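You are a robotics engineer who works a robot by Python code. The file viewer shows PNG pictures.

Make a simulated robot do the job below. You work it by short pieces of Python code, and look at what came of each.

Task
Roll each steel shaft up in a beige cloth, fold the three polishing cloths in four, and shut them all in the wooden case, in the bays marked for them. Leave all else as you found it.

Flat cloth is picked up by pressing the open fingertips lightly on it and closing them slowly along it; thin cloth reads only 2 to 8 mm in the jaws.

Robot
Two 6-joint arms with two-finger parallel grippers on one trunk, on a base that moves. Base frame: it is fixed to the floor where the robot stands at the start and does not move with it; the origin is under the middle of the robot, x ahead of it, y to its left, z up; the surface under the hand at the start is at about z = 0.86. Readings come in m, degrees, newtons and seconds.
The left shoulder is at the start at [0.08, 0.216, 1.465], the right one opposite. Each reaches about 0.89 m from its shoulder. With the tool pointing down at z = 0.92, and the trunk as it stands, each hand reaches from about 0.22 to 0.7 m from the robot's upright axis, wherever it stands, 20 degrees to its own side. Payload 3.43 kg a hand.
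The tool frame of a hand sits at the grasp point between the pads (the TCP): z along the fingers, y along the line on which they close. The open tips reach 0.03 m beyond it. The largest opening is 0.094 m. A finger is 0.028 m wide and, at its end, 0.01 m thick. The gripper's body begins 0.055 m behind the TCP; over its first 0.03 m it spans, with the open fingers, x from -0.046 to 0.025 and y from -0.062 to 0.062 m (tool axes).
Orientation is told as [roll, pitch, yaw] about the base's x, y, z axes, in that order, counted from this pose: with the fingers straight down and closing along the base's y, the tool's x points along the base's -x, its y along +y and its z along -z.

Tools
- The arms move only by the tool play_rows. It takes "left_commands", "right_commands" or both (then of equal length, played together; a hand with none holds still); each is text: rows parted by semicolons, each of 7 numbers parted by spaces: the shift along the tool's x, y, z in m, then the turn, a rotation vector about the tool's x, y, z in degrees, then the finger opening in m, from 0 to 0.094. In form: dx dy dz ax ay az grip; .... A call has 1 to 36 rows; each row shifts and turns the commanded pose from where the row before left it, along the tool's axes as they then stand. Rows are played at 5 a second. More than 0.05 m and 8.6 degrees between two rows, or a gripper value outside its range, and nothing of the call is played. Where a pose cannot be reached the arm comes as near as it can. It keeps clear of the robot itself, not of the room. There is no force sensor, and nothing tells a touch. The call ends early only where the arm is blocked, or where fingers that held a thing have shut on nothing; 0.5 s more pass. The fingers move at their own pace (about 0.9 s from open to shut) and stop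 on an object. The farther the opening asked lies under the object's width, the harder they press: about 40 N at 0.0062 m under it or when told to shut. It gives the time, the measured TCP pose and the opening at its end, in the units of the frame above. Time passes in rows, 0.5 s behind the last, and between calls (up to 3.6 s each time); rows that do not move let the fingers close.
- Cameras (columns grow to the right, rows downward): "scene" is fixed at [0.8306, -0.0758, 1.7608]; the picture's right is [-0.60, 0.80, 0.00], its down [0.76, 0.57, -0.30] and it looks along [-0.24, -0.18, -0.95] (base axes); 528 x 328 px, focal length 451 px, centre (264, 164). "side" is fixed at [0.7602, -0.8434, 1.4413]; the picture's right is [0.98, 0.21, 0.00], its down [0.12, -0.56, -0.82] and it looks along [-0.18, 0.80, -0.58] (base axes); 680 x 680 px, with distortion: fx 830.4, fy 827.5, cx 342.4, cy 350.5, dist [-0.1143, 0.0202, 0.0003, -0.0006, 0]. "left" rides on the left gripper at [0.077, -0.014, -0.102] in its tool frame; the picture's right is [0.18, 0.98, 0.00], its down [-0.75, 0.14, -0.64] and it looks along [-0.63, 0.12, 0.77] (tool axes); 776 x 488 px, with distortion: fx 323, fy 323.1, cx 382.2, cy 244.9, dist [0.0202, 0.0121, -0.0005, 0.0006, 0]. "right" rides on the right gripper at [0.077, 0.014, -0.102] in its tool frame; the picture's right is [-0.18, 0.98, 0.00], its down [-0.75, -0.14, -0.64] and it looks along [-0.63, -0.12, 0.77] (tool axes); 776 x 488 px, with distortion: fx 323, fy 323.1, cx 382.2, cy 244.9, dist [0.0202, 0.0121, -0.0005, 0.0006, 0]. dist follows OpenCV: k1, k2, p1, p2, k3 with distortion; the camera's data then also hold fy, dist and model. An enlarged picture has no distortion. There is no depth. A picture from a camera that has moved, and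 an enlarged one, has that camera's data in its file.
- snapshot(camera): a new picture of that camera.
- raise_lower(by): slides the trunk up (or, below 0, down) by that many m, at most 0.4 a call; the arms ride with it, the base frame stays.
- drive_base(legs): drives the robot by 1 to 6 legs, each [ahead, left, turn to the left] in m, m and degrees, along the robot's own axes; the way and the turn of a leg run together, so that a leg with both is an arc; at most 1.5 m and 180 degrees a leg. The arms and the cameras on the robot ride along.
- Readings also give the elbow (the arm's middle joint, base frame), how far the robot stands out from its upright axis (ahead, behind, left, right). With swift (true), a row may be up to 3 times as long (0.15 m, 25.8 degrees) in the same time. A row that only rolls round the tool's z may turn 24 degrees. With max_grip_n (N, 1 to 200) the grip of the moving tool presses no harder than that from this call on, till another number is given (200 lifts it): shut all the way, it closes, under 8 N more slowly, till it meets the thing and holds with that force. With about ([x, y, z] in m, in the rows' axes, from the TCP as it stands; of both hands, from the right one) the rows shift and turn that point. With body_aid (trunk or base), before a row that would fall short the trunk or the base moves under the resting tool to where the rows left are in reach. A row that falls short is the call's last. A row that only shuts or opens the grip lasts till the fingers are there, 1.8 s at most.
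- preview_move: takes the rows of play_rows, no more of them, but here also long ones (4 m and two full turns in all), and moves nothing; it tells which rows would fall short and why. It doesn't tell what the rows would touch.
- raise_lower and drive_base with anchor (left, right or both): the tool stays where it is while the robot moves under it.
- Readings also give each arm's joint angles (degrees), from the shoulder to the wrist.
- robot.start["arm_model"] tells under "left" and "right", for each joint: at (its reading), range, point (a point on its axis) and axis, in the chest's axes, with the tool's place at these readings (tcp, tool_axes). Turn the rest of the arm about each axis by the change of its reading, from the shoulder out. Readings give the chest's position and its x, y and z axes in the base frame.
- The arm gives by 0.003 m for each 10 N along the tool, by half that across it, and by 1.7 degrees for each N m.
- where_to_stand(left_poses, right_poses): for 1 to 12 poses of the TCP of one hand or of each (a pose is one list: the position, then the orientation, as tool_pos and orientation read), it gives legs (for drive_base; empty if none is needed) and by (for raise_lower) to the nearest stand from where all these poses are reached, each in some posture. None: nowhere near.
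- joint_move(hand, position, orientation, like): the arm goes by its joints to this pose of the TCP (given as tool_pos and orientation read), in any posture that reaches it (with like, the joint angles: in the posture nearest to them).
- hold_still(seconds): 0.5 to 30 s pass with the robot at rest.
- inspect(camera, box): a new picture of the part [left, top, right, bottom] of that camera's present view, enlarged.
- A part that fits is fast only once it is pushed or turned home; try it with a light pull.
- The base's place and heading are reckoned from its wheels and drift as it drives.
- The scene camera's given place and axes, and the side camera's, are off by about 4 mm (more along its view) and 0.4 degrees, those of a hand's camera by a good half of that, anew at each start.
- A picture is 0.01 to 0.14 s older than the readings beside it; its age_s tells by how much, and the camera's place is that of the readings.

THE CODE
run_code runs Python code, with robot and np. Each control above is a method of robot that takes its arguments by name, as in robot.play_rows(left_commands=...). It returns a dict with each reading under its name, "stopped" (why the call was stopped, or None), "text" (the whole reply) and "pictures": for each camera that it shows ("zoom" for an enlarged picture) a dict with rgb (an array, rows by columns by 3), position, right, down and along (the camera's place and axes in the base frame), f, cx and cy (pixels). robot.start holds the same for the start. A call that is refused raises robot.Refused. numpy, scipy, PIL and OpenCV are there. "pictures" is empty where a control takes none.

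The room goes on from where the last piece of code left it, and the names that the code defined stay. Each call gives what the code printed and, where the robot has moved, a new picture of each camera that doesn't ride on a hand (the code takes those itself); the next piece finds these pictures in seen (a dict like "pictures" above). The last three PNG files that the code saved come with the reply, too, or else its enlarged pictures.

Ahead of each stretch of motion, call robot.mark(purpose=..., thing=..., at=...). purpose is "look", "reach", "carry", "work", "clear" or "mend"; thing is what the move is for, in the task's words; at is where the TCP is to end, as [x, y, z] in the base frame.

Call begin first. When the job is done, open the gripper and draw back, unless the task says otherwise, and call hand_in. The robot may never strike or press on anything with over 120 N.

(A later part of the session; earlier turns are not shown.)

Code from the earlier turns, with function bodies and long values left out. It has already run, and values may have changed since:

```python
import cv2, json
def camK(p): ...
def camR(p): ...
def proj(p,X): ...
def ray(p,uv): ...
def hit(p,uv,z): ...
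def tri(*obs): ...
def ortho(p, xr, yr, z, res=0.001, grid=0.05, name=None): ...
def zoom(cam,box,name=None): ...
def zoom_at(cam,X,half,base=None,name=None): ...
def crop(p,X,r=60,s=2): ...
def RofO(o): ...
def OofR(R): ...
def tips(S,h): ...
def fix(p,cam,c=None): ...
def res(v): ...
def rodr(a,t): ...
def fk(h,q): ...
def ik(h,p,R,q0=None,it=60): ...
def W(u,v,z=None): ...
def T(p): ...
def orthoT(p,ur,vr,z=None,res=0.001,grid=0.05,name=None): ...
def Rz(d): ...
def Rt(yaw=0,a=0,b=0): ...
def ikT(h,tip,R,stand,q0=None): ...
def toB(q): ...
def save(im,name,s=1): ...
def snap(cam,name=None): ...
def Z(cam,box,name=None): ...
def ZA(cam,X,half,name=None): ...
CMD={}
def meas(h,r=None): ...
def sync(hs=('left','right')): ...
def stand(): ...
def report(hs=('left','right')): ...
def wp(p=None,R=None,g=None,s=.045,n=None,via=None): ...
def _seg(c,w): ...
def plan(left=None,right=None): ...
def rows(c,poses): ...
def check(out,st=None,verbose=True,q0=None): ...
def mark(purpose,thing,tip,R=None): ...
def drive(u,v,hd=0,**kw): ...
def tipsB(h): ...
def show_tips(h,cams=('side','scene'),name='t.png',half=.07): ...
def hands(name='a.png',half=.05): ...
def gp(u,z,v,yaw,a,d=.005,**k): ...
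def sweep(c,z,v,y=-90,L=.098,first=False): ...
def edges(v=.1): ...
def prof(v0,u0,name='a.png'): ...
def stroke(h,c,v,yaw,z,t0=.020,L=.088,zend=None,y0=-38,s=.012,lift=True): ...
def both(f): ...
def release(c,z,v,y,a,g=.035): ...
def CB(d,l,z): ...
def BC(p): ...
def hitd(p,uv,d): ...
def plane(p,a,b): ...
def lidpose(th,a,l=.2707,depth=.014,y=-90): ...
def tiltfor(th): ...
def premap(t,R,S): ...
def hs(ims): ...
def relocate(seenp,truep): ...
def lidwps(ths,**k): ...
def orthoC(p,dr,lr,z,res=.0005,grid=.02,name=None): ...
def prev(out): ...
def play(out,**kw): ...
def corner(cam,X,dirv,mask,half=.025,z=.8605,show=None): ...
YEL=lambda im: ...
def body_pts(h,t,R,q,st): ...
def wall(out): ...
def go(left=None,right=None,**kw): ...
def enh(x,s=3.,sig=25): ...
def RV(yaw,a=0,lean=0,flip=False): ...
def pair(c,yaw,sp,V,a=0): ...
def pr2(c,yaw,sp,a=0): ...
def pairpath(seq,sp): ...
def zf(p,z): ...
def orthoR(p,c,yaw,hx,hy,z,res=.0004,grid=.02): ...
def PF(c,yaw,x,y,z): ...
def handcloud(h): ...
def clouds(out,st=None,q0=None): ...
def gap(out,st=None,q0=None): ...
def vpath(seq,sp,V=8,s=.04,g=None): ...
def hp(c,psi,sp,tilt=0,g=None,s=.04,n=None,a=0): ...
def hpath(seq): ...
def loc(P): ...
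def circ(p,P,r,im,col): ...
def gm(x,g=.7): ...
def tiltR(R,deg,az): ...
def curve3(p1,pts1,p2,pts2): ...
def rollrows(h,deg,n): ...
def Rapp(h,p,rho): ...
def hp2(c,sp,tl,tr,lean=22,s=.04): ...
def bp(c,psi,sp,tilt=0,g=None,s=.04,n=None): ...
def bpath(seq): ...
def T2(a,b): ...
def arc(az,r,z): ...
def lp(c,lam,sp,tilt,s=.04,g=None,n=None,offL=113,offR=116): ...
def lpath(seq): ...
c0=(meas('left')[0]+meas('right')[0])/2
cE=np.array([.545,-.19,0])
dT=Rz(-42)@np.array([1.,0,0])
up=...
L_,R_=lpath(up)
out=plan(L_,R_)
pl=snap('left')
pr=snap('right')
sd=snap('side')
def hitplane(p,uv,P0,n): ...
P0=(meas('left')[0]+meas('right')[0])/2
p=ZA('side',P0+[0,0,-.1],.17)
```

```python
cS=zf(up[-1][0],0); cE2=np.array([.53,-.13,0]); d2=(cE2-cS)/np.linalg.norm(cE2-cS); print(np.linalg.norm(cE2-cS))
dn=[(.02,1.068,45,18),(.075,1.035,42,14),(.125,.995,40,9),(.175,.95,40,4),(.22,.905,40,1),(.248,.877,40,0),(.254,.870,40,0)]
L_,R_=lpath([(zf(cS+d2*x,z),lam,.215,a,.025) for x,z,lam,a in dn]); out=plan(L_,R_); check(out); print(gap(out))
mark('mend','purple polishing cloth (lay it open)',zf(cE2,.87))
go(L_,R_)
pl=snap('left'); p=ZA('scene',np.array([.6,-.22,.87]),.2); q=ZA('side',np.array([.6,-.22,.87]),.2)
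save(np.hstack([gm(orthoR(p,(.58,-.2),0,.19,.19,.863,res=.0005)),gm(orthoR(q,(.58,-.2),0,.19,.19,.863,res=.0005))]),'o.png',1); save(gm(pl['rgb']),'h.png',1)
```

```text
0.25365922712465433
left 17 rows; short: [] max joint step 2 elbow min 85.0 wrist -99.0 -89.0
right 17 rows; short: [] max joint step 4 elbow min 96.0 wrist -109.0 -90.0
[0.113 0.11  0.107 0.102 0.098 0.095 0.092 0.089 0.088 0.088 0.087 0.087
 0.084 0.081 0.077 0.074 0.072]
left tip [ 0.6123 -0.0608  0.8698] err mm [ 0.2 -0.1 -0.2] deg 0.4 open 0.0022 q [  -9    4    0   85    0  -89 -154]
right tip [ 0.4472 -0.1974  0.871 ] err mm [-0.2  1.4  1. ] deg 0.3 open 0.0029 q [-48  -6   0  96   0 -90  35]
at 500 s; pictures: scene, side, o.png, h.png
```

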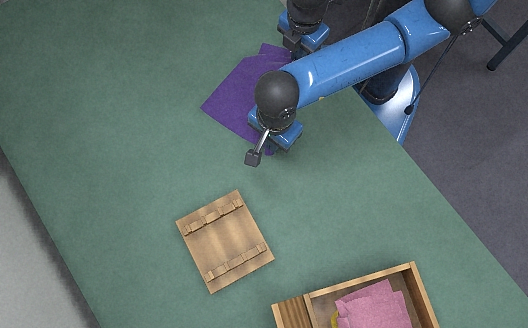

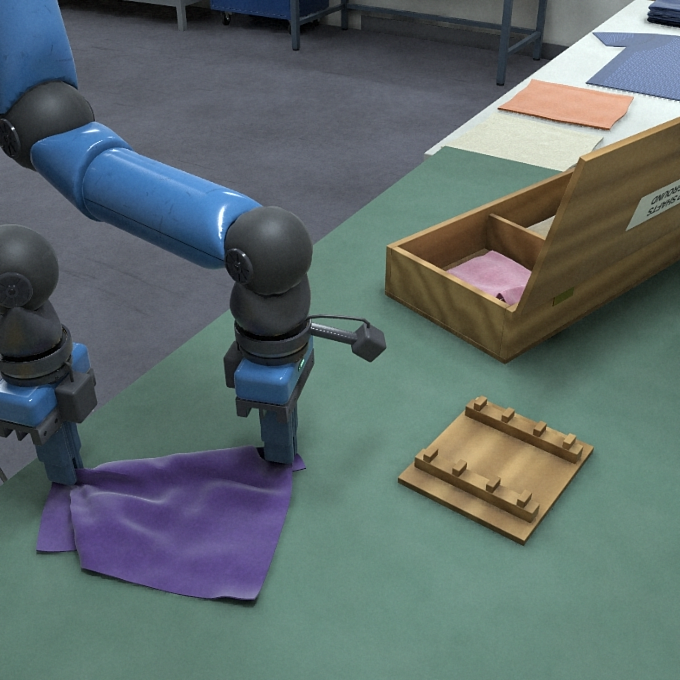

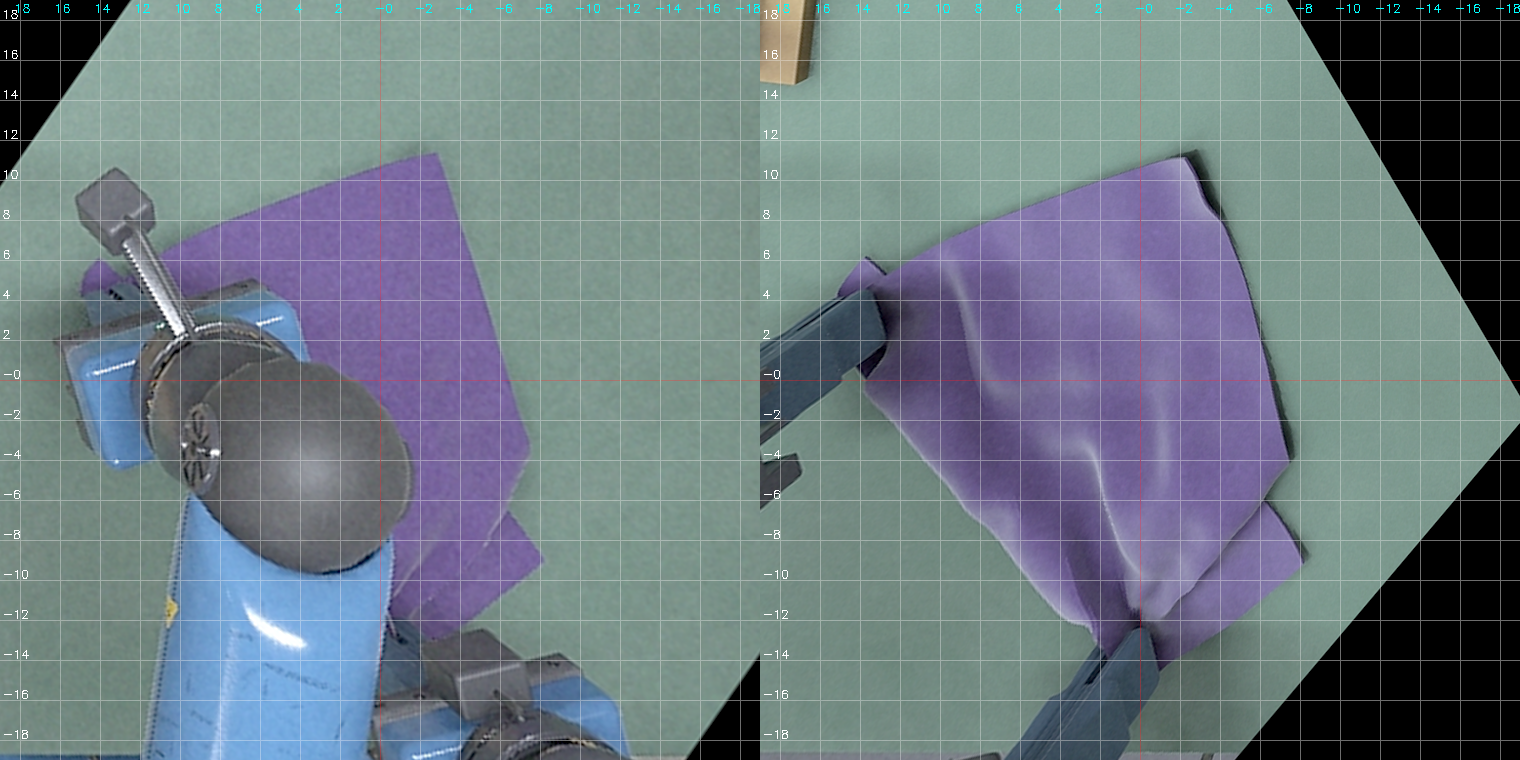

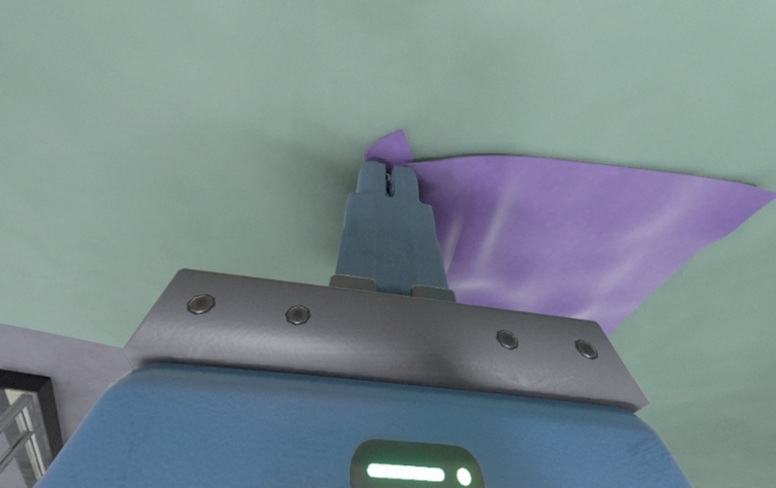

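```python
X=np.array([.68,-.228,.863]); ims=[]
for cam in('left','scene','side'):
    try:
        p=ZA(cam,X,.035); im=p['rgb']
        ims.append(cv2.resize(gm(im),(560,int(560*im.shape[0]/im.shape[1]))))
    except Exception as e: print(cam,e)
H=max(i.shape[0] for i in ims); ims=[np.pad(i,((0,H-i.shape[0]),(0,0),(0,0))) for i in ims]
save(np.hstack(ims),'z.png',1)
X=np.array([.625,-.06,.865]); ims=[]
for cam in('left','side'):
    p=ZA(cam,X,.035); im=p['rgb']
    ims.append(cv2.resize(gm(im),(700,int(700*im.shape[0]/im.shape[1]))))
H=max(i.shape[0] for i in ims); ims=[np.pad(i,((0,H-i.shape[0]),(0,0),(0,0))) for i in ims]
save(np.hstack(ims),'z2.png',1)
```

```text
at 500 s; pictures: z.png, z2.png
```

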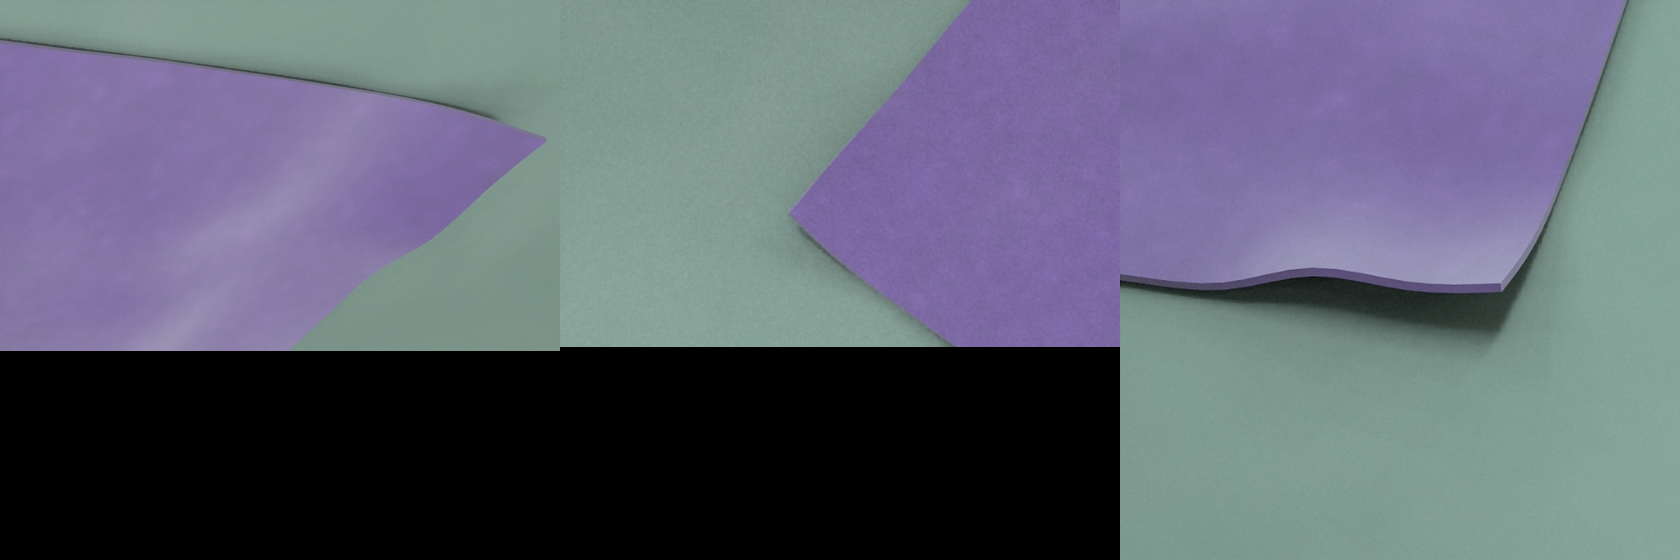

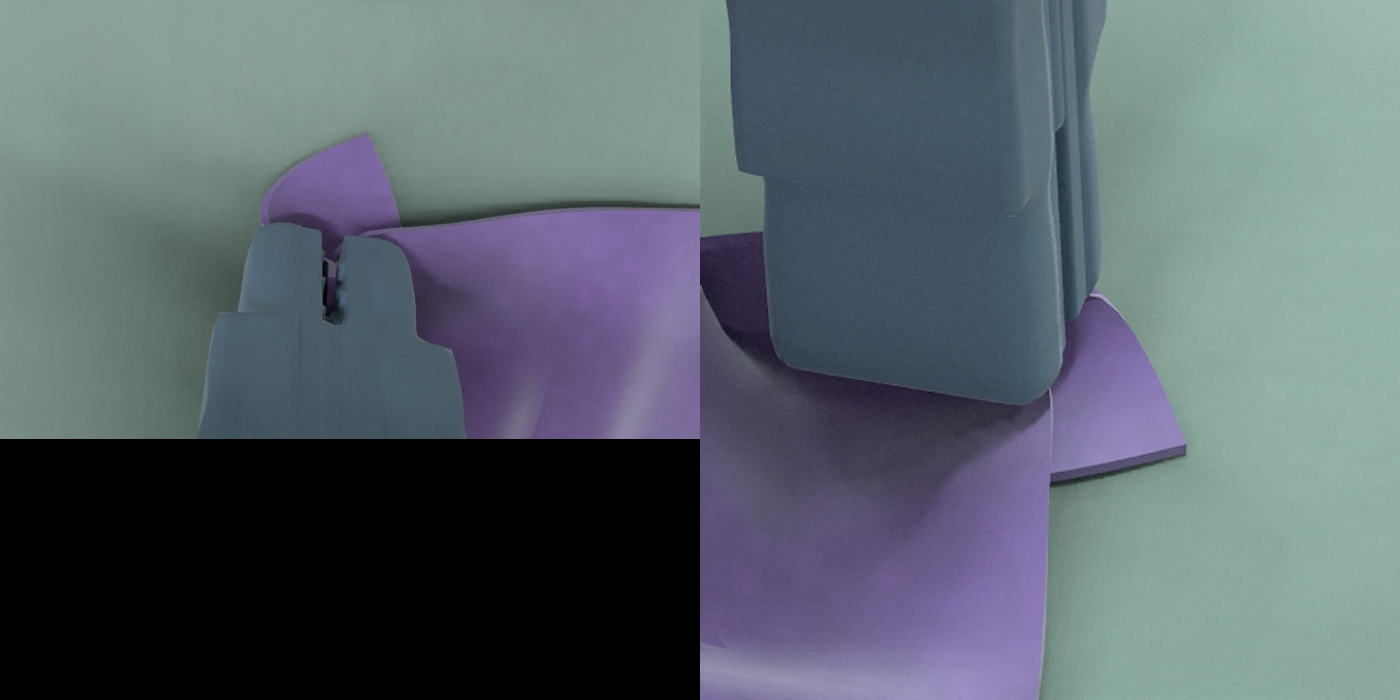

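```python
LLc=np.array([.693,-.227,0]); ye=-70.5
ML=PF(LLc,ye,-.120,-.016,0); print(ML)
t0=CMD['left'][0].copy(); a_=Rz(ye)@np.array([1.,0,0])
Lw=[wp(t0,g=.01,n=1),wp(t0-a_*.014+[0,0,.002],g=.04,n=3),wp(t0-a_*.018+[0,0,.025],g=.045,n=2),wp(zf(ML,.89),RV(ye,0,-4),.052,s=.03)]
out=plan(Lw,None); check(out); print(gap(out))
mark('mend','purple polishing cloth (middle of its far edge)',zf(ML,.89))
go(Lw,None)
pl=snap('left'); q=ZA('side',zf(ML,.865),.15); p=ZA('scene',zf(ML,.865),.15)
save(np.vstack([gm(orthoR(x,ML,ye+90,.05,.15,.8615,res=.00025,grid=.01)) for x in (pl,q,p)]),'o.png',1)
```

```text
[ 0.6379 -0.1192  0.    ]
left 9 rows; short: [] max joint step 5 elbow min 78.0 wrist -94.0 -89.0
[0.072 0.075 0.077 0.08  0.082 0.083 0.07  0.058 0.048]
left tip [ 0.6377 -0.1195  0.8903] err mm [-0.2 -0.3  0.3] deg 0.2 open 0.0528 q [ -15   12    0   78    2  -94 -146]
at 507 s; pictures: scene, side, o.png
```

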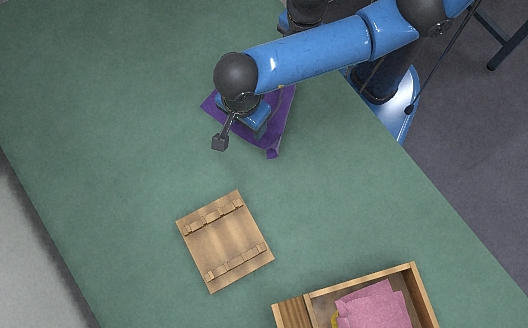

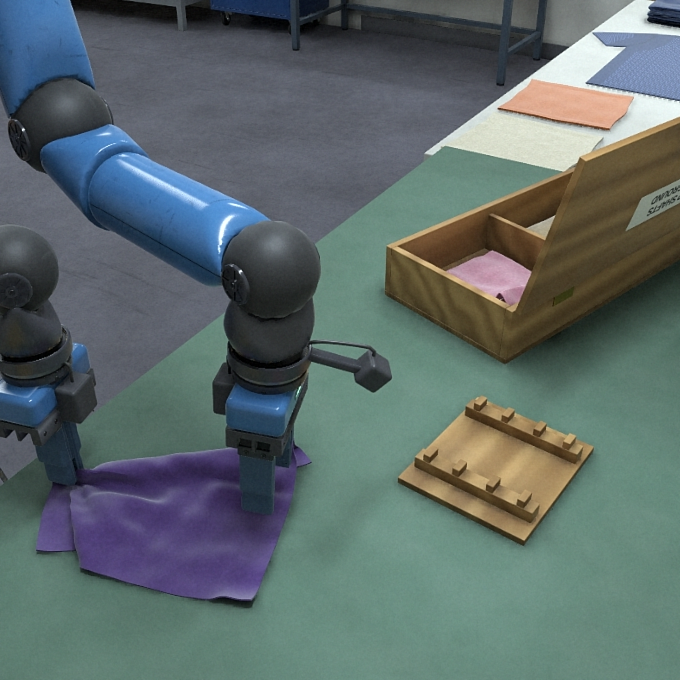

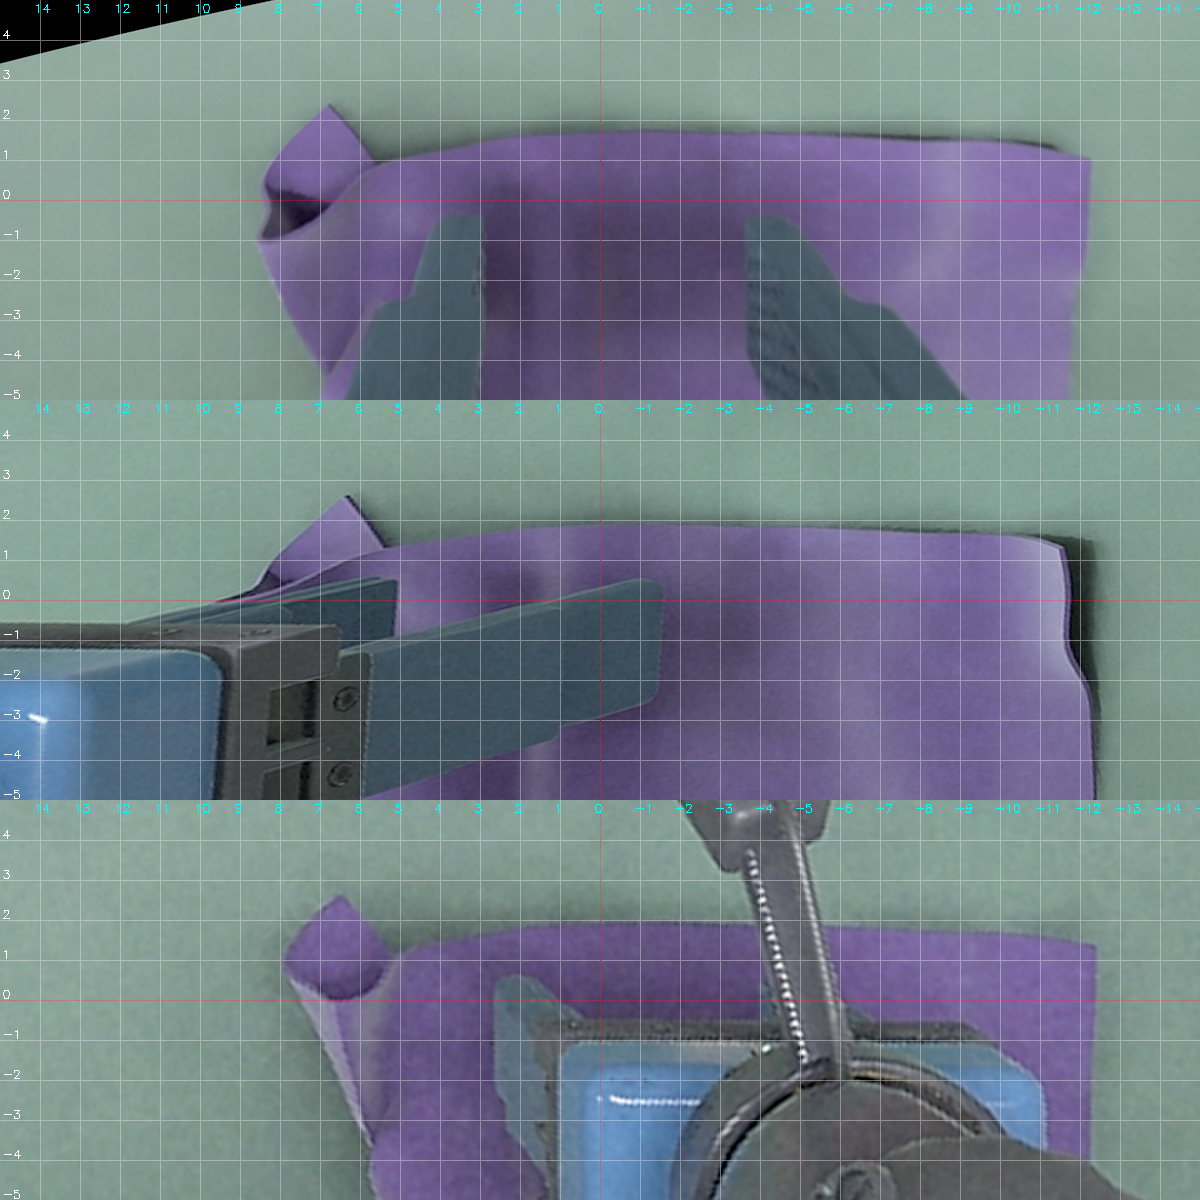

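```python
ML2=PF(ML,ye+90,-.003,0,0)
Lw=[wp(zf(ML2,.868),RV(ye,0,-2),.052,s=.012),wp(zf(ML2,.8598),n=2),wp(n=1),wp(g=0.,n=10),wp(n=2)]
mark('mend','purple polishing cloth (middle of its far edge)',zf(ML2,.86))
go(Lw,None)
pl=snap('left'); q=ZA('side',zf(ML,.865),.15); p=ZA('scene',zf(ML,.865),.15)
save(np.vstack([gm(orthoR(x,ML,ye+90,.05,.15,.8615,res=.00025,grid=.01)) for x in (pl,q,p)]),'o.png',1)
print(np.linalg.norm((meas('left')[0]-meas('right')[0])[:2]))
```

```text
left tip [ 0.6363 -0.1204  0.8621] err mm [ 1.3 -0.1  2.3] deg 0.3 open 0.0024 q [ -16   12    0   74    1  -87 -145]
0.20492447050290527
at 513 s; pictures: scene, side, o.png
```

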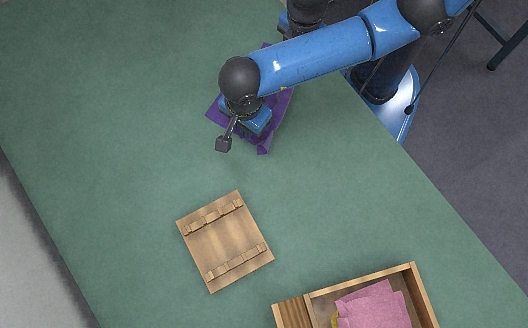

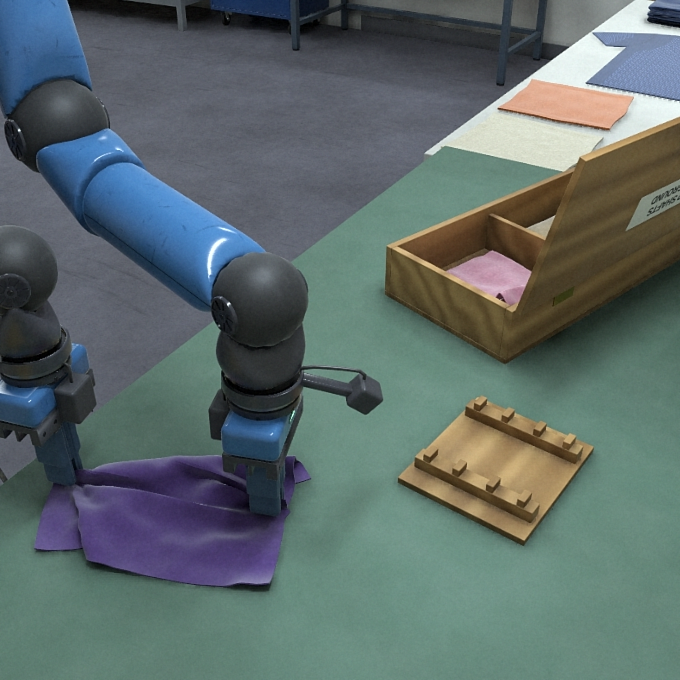

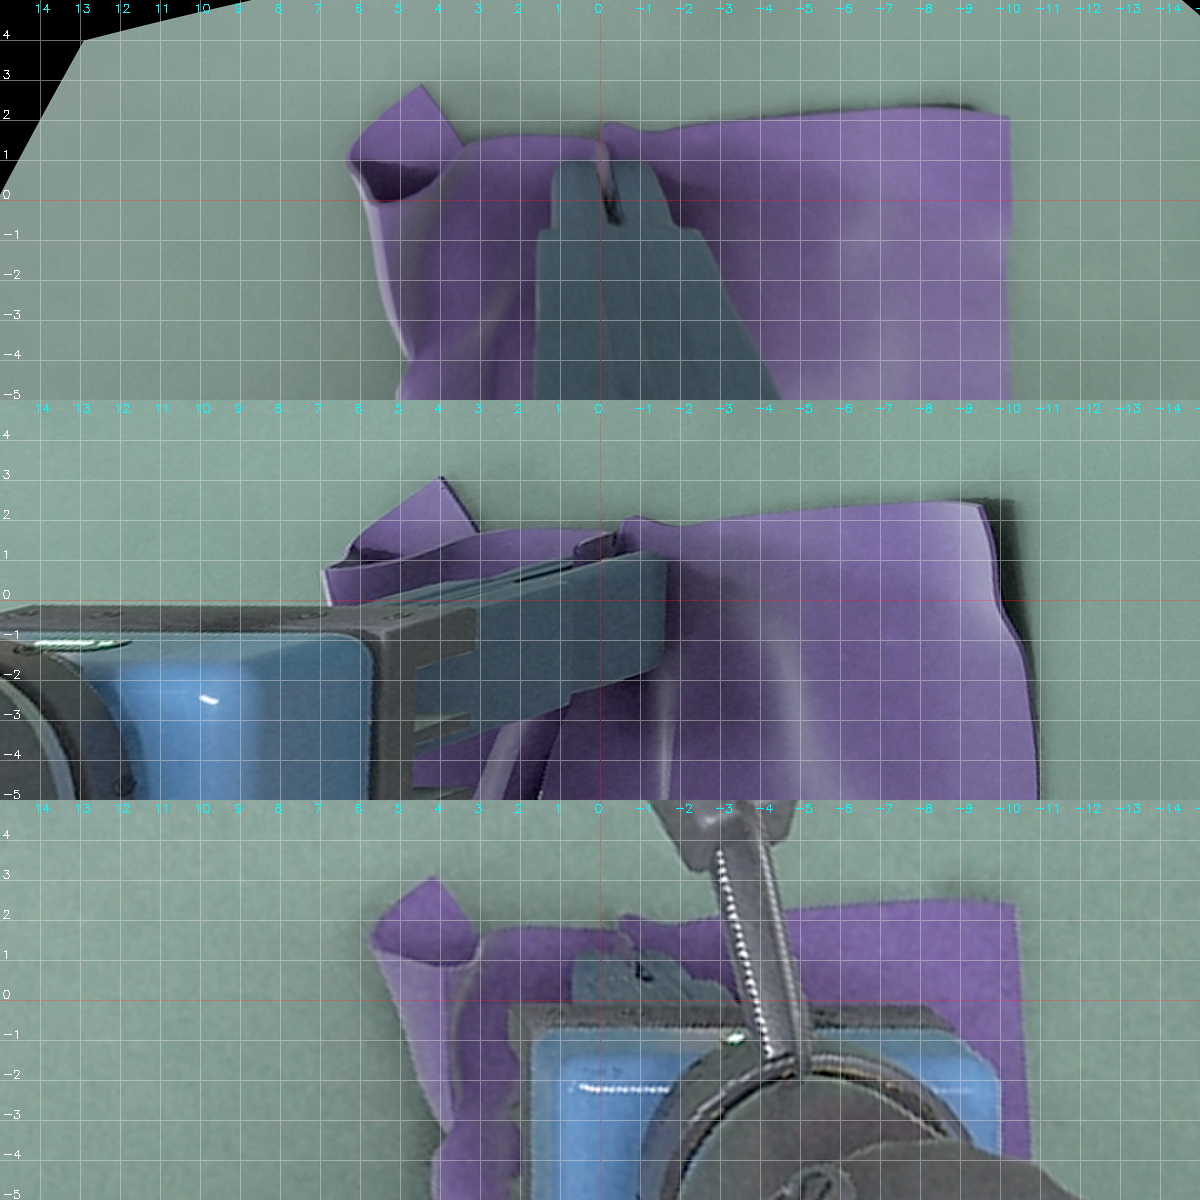

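```python
def hq(c,psi,sp,tilt=0,g=None,s=.04,n=None):
    c=np.array(c,float); e=Rz(psi)@np.array([0,1.,0])
    return wp(c+e*sp/2,tiltR(RV(psi,0,0),tilt,psi+20),g,s=s,n=n),wp(c-e*sp/2,tiltR(RV(psi,0,0,True),tilt,psi+20),g,s=s,n=n)
def hqpath(seq):
    z=[hq(*q) for q in seq]; return [a for a,b in z],[b for a,b in z]
c0=(meas('left')[0]+meas('right')[0])/2
F=np.array([.58,-.15,0]); ps7=-62.; hang=PF(F,ps7,.135,0,.995)
seq=[(zf(c0+[.003,-.003,0],.89),-68,.209,0,None,.02),(zf(.75*c0+.25*hang,.955),-66,.212,2,None,.03),(zf(.35*c0+.65*hang,.997),-64,.213,4,None,.03),(hang,ps7,.213,5,None,.02)]
L_,R_=hqpath(seq); out=plan(L_,R_); ok=check(out); print(gap(out))
if ok:
    mark('mend','purple polishing cloth (first fold anew)',hang)
    go(L_,R_)
    pl=snap('left'); pr=snap('right')
    save(gm(np.hstack([pl['rgb'],pr['rgb']])),'h.png',1)
    p=ZA('side',hang+[0,0,-.06],.15); save(gm(p['rgb']),'z.png',1.2)
```

```text
left 11 rows; short: [] max joint step 4 elbow min 72.0 wrist -102.0 -89.0
right 11 rows; short: [] max joint step 5 elbow min 98.0 wrist -112.0 -92.0
[0.04  0.04  0.043 0.047 0.051 0.056 0.06  0.065 0.069 0.073 0.076]
left tip [ 0.7381 -0.2192  0.9953] err mm [ 0.7 -0.   0.3] deg 0.1 open 0.0024 q [ -23   29    0   72    2  -96 -129]
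right tip [ 0.5497 -0.3184  0.9946] err mm [ 0.4  0.8 -0.4] deg 0.3 open 0.0027 q [ -24   -3    0  116   -5 -111   -6]
at 517 s; pictures: scene, side, h.png, z.png
```

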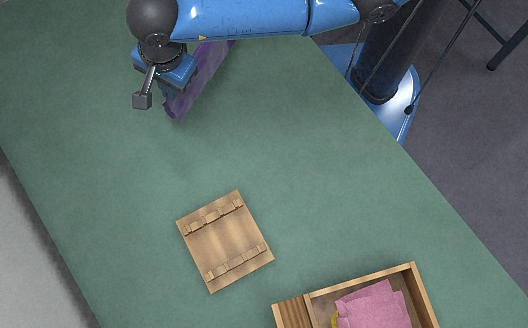

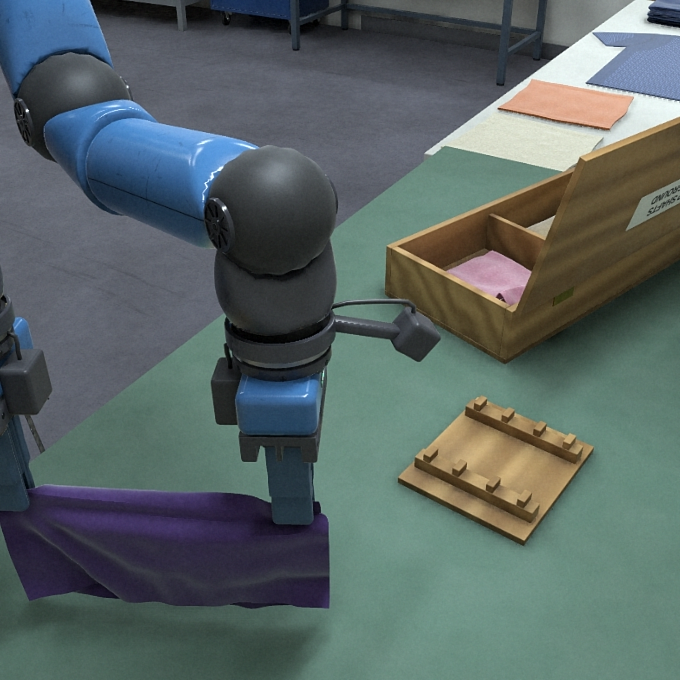

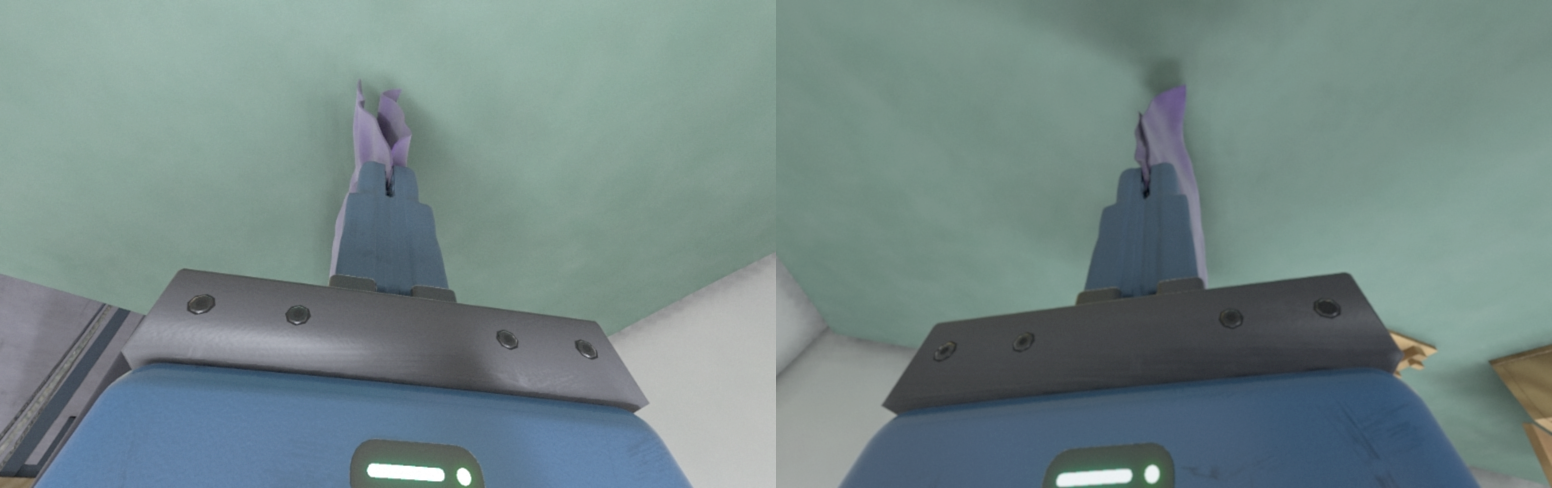

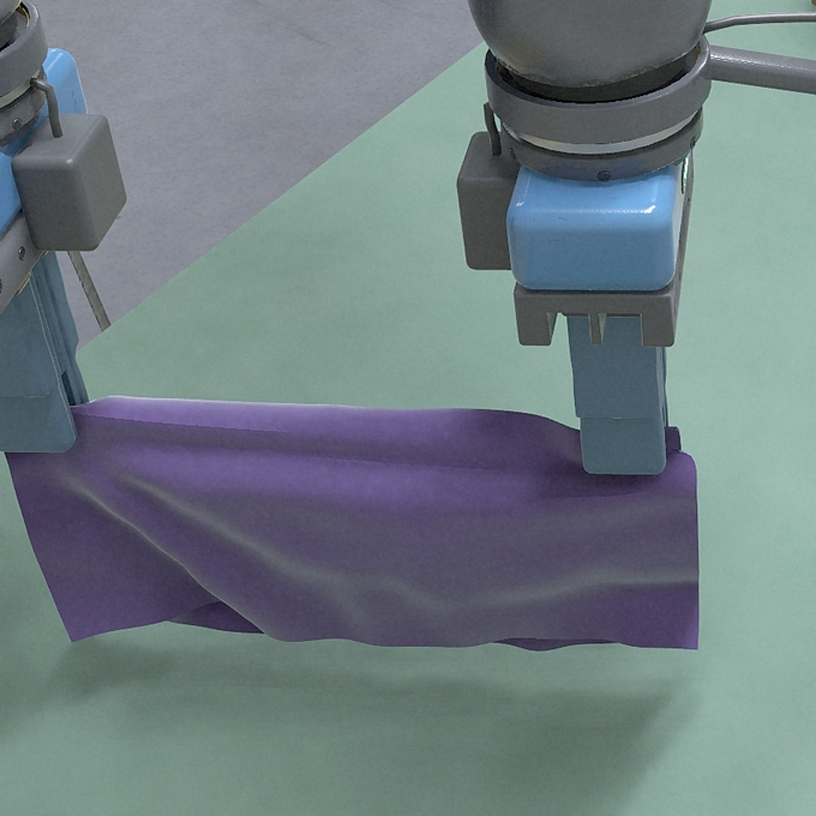

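```python
lay=[(.122,.973,4.5),(.092,.956,3.5),(.058,.932,2.5),(.028,.902,1),(.008,.878,0),(-.004,.867,0)]
L_,R_=hqpath([(PF(F,ps7,x,0,z),ps7,.214,a,None,.016) for x,z,a in lay]); out=plan(L_,R_); ok=check(out); print(gap(out))
if ok:
    mark('mend','purple polishing cloth (first fold anew)',PF(F,ps7,-.004,0,.867))
    go(L_,R_)
    pl=snap('left'); pr=snap('right'); cF=PF(F,ps7,.06,0,0); sd=ZA('side',zf(cF,.865),.17)
    a=orthoR(sd,cF,ps7,.09,.16,.862,res=.0004); b=orthoR(pl,cF,ps7,.09,.16,.862,res=.0004); c_=orthoR(pr,cF,ps7,.09,.16,.862,res=.0004)
    save(np.vstack([gm(a),np.hstack([gm(b)[:,:400],gm(c_)[:,400:]])]),'o.png',1); save(gm(sd['rgb']),'z.png',1.2)
```

```text
left 15 rows; short: [] max joint step 1 elbow min 70.0 wrist -95.0 -85.0
right 15 rows; short: [] max joint step 3 elbow min 91.0 wrist -109.0 -90.0
[0.075 0.074 0.072 0.071 0.069 0.066 0.064 0.061 0.059 0.057 0.055 0.053
 0.051 0.05  0.049]
left tip [ 0.6728 -0.0961  0.8675] err mm [0.2 0.1 0.5] deg 0.1 open 0.0024 q [ -12   16    0   70    0  -85 -140]
right tip [ 0.4832 -0.1954  0.8675] err mm [-0.4  1.3  0.5] deg 0.4 open 0.0032 q [-44  -2   0  91   0 -90  17]
at 521 s; pictures: scene, side, o.png, z.png
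```

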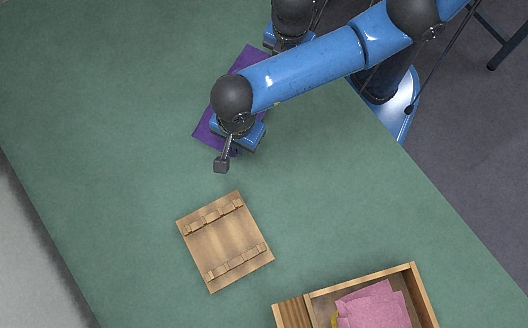

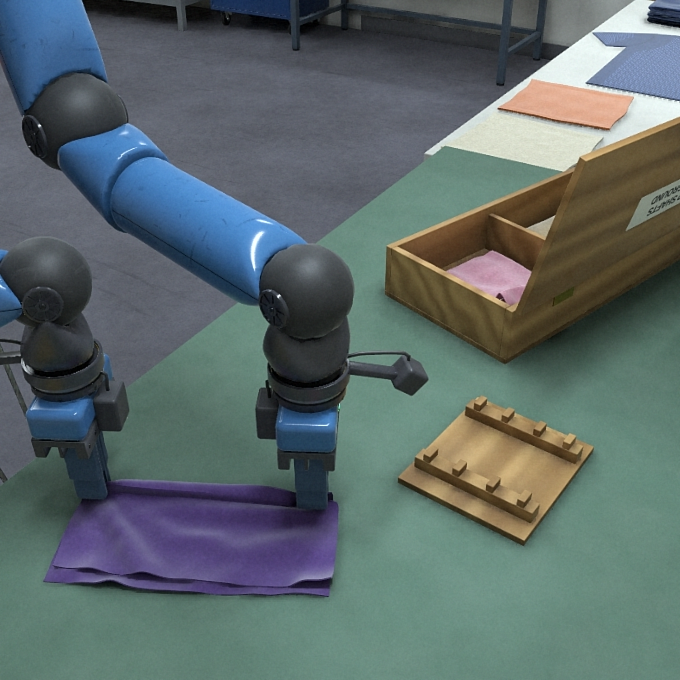

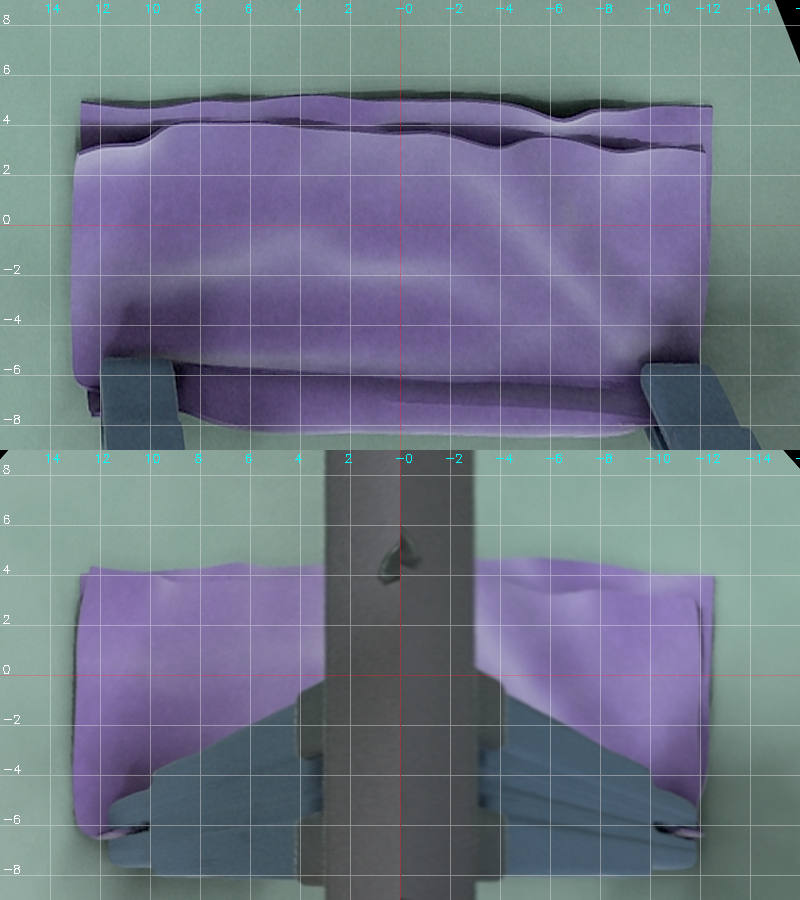

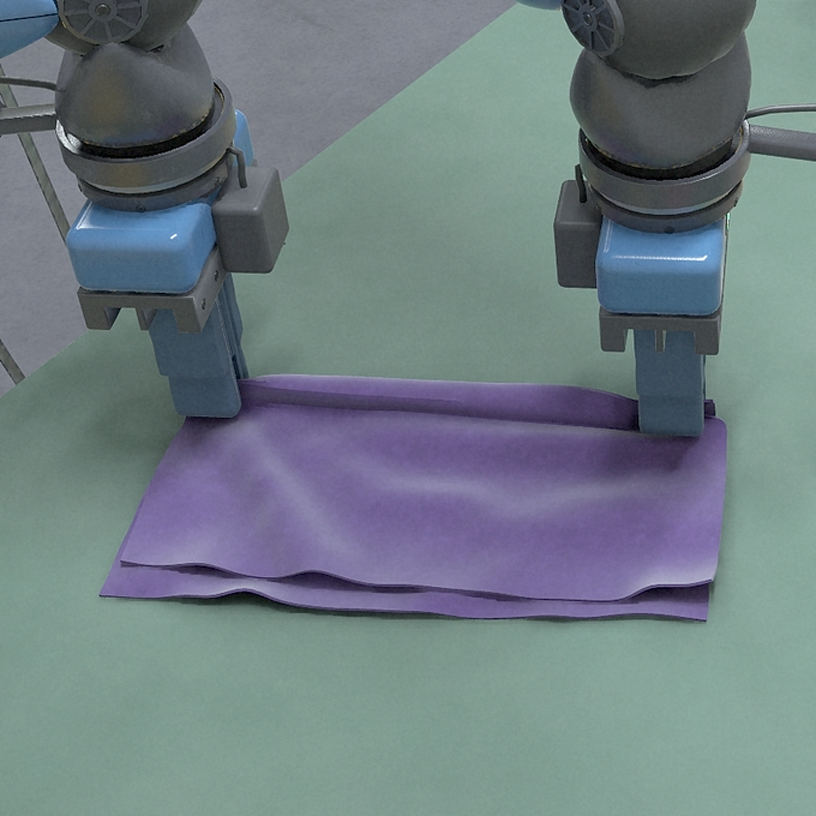

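```python
rel=[(PF(F,ps7,-.005,0,.866),ps7,.214,0,.01,.02,1),(PF(F,ps7,-.018,0,.868),ps7,.214,0,.04,.02,3),(PF(F,ps7,-.036,0,.872),ps7,.214,0,.04,.02,2),(PF(F,ps7,-.046,0,.90),ps7,.214,0,.045,.03,1)]
L_,R_=hqpath(rel)
y7=ps7+90; sp7=.094
c7=PF(cF,ps7,-.02,.003,.90)
Lh,Rh=vpath([(c7,y7,0,.052)],sp7,V=6)
Lm=[wp(PF(cF,ps7,-.11,.07,.915),RV(ps7+45,0,0),.052),wp(PF(cF,ps7,-.10,.025,.915),RV(y7-10,0,-5),.052)]
Rm=[wp(PF(cF,ps7,-.02,-.11,.915),RV(ps7+45,0,0,True),.052),wp(PF(cF,ps7,.04,-.05,.915),RV(y7-10,0,5,True),.052)]
out=plan(L_+Lm+Lh,R_+Rm+Rh); ok=check(out); g_=gap(out); print(g_)
if ok and g_.min()>.012:
    mark('clear','purple polishing cloth',PF(F,ps7,-.046,0,.90))
    go(L_,R_)
    mark('reach','purple polishing cloth (second fold)',c7)
    go(Lm+Lh,Rm+Rh)
    pl=snap('left'); pr=snap('right'); sd=ZA('side',zf(cF,.865),.17); sc=ZA('scene',zf(cF,.865),.17)
    ims=[gm(orthoR(x,cF,ps7,.10,.16,.863,res=.0005)) for x in (sd,sc,pl,pr)]
    save(np.vstack([np.hstack(ims[:2]),np.hstack(ims[2:])]),'o.png',1.2)
```

```text
left 20 rows; short: [] max joint step 8 elbow min 69.0 wrist -97.0 -85.0
right 20 rows; short: [] max joint step 10 elbow min 78.0 wrist -98.0 -89.0
[0.049 0.048 0.046 0.045 0.042 0.039 0.035 0.044 0.055 0.065 0.075 0.085
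 0.094 0.087 0.078 0.072 0.07  0.071 0.041 0.016]
left tip [ 0.6532 -0.0589  0.8996] err mm [ 0.4  0.2 -0.4] deg 0.2 open 0.0454 q [  -8   10    0   83    0  -93 -144]
right tip [ 0.4636 -0.1588  0.8993] err mm [-0.4  0.8 -0.7] deg 0.3 open 0.0452 q [-51   0   0  95   0 -95  23]
left tip [ 0.5798 -0.1422  0.8998] err mm [ 0.4  0.2 -0.2] deg 0.2 open 0.0524 q [-19  -1   0  96   4 -91 -43]
right tip [ 0.6239 -0.2247  0.8996] err mm [ 0.4  0.7 -0.4] deg 0.1 open 0.0503 q [-25  14   0  78   6 -92 -92]
at 527 s; pictures: scene, side, o.png
```

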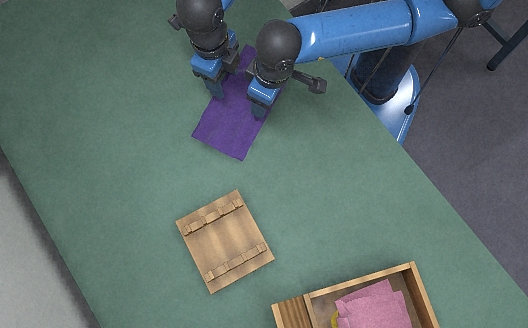

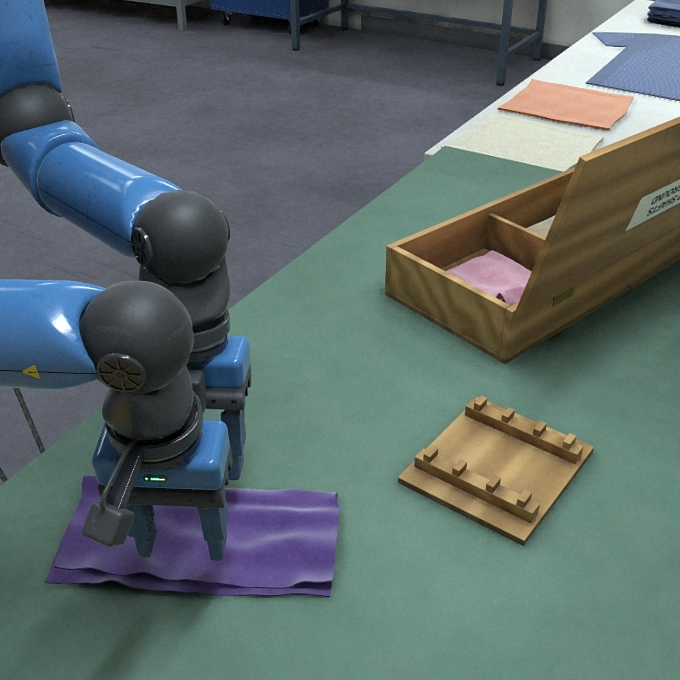

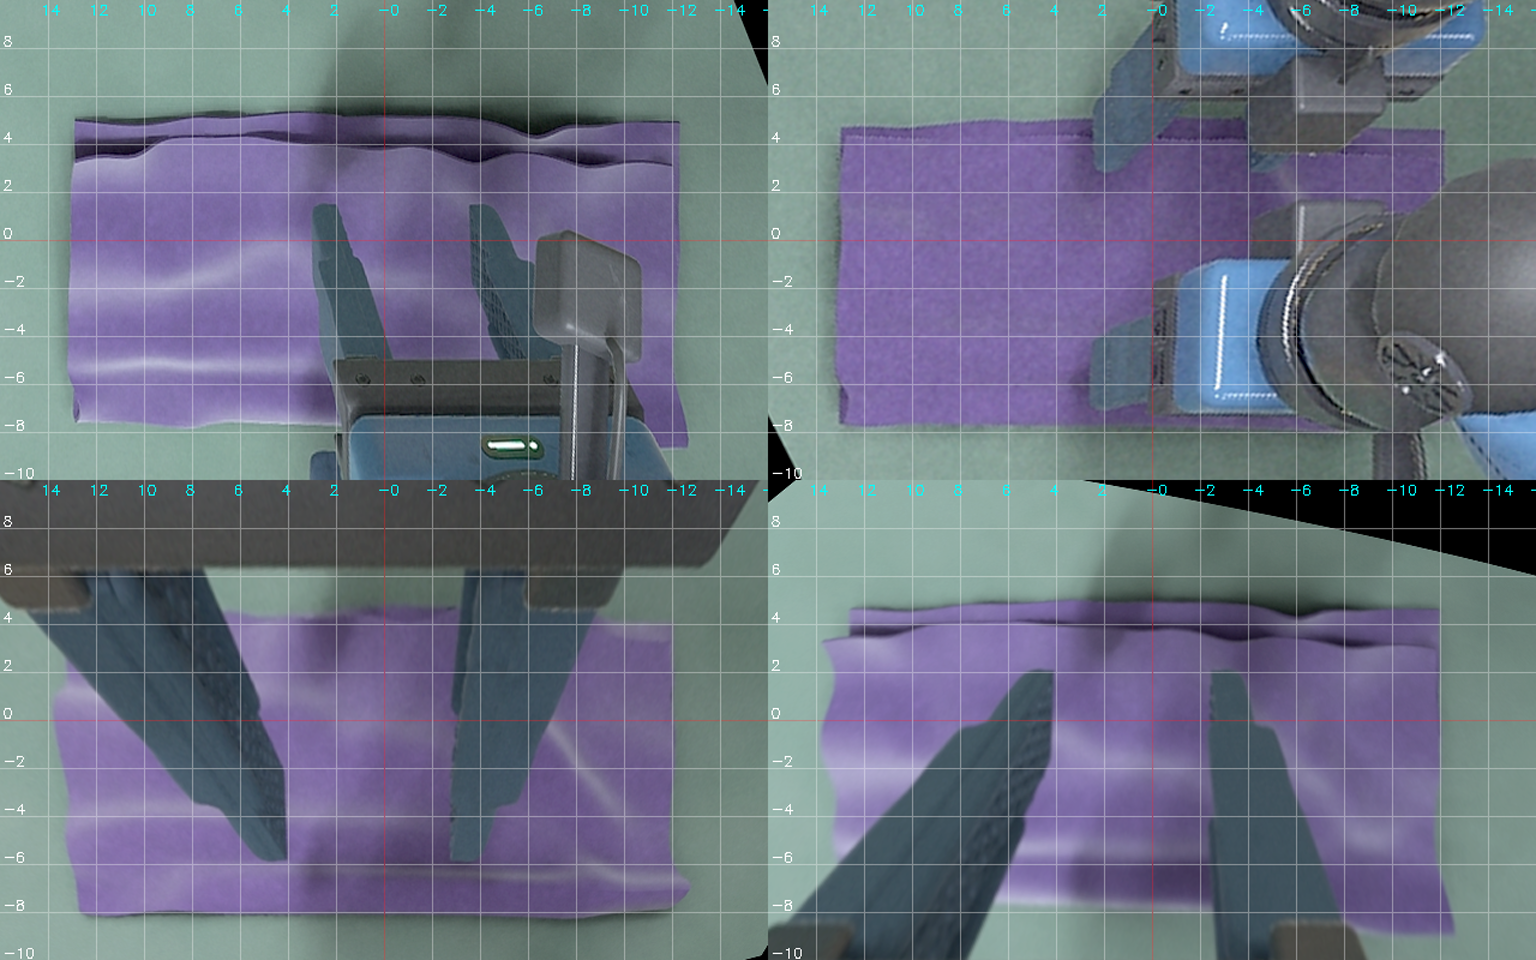

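```python
sync()
for h in CMD: CMD[h][2]=.052
y7=ps7+90; sp7=.088; V7=7; c7=PF(cF,ps7,-.0195,.0015,0)
L_,R_=vpath([(zf(c7,.882),y7,0,.052),(zf(c7,.869),y7,0,.052,2),(zf(c7,.862),y7,0,.052,2)],sp7,V=V7,s=.015)
L_[-1]['p'][2]=.8622; R_[-1]['p'][2]=.8622
out=plan(L_,R_); ok=check(out); g_=gap(out); print(g_)
if ok and g_.min()>=.012:
    mark('reach','purple polishing cloth (second fold)',zf(c7,.862))
    go(L_,R_)
    hands('h.png',.07)
```

```text
left 6 rows; short: [] max joint step 2 elbow min 89.0 wrist -89.0 -83.0
right 6 rows; short: [] max joint step 2 elbow min 70.0 wrist -90.0 -85.0
[0.015 0.013 0.013 0.013 0.013 0.013]
left tip [ 0.5796 -0.1469  0.8635] err mm [-0.  -0.7  1.3] deg 0.3 open 0.0524 q [-20   0   0  89   4 -84 -43]
right tip [ 0.6212 -0.2239  0.8637] err mm [ 0.2 -0.   1.5] deg 0.2 open 0.0529 q [-25  14   0  71   7 -85 -94]
at 529 s; pictures: scene, side, h.png
```

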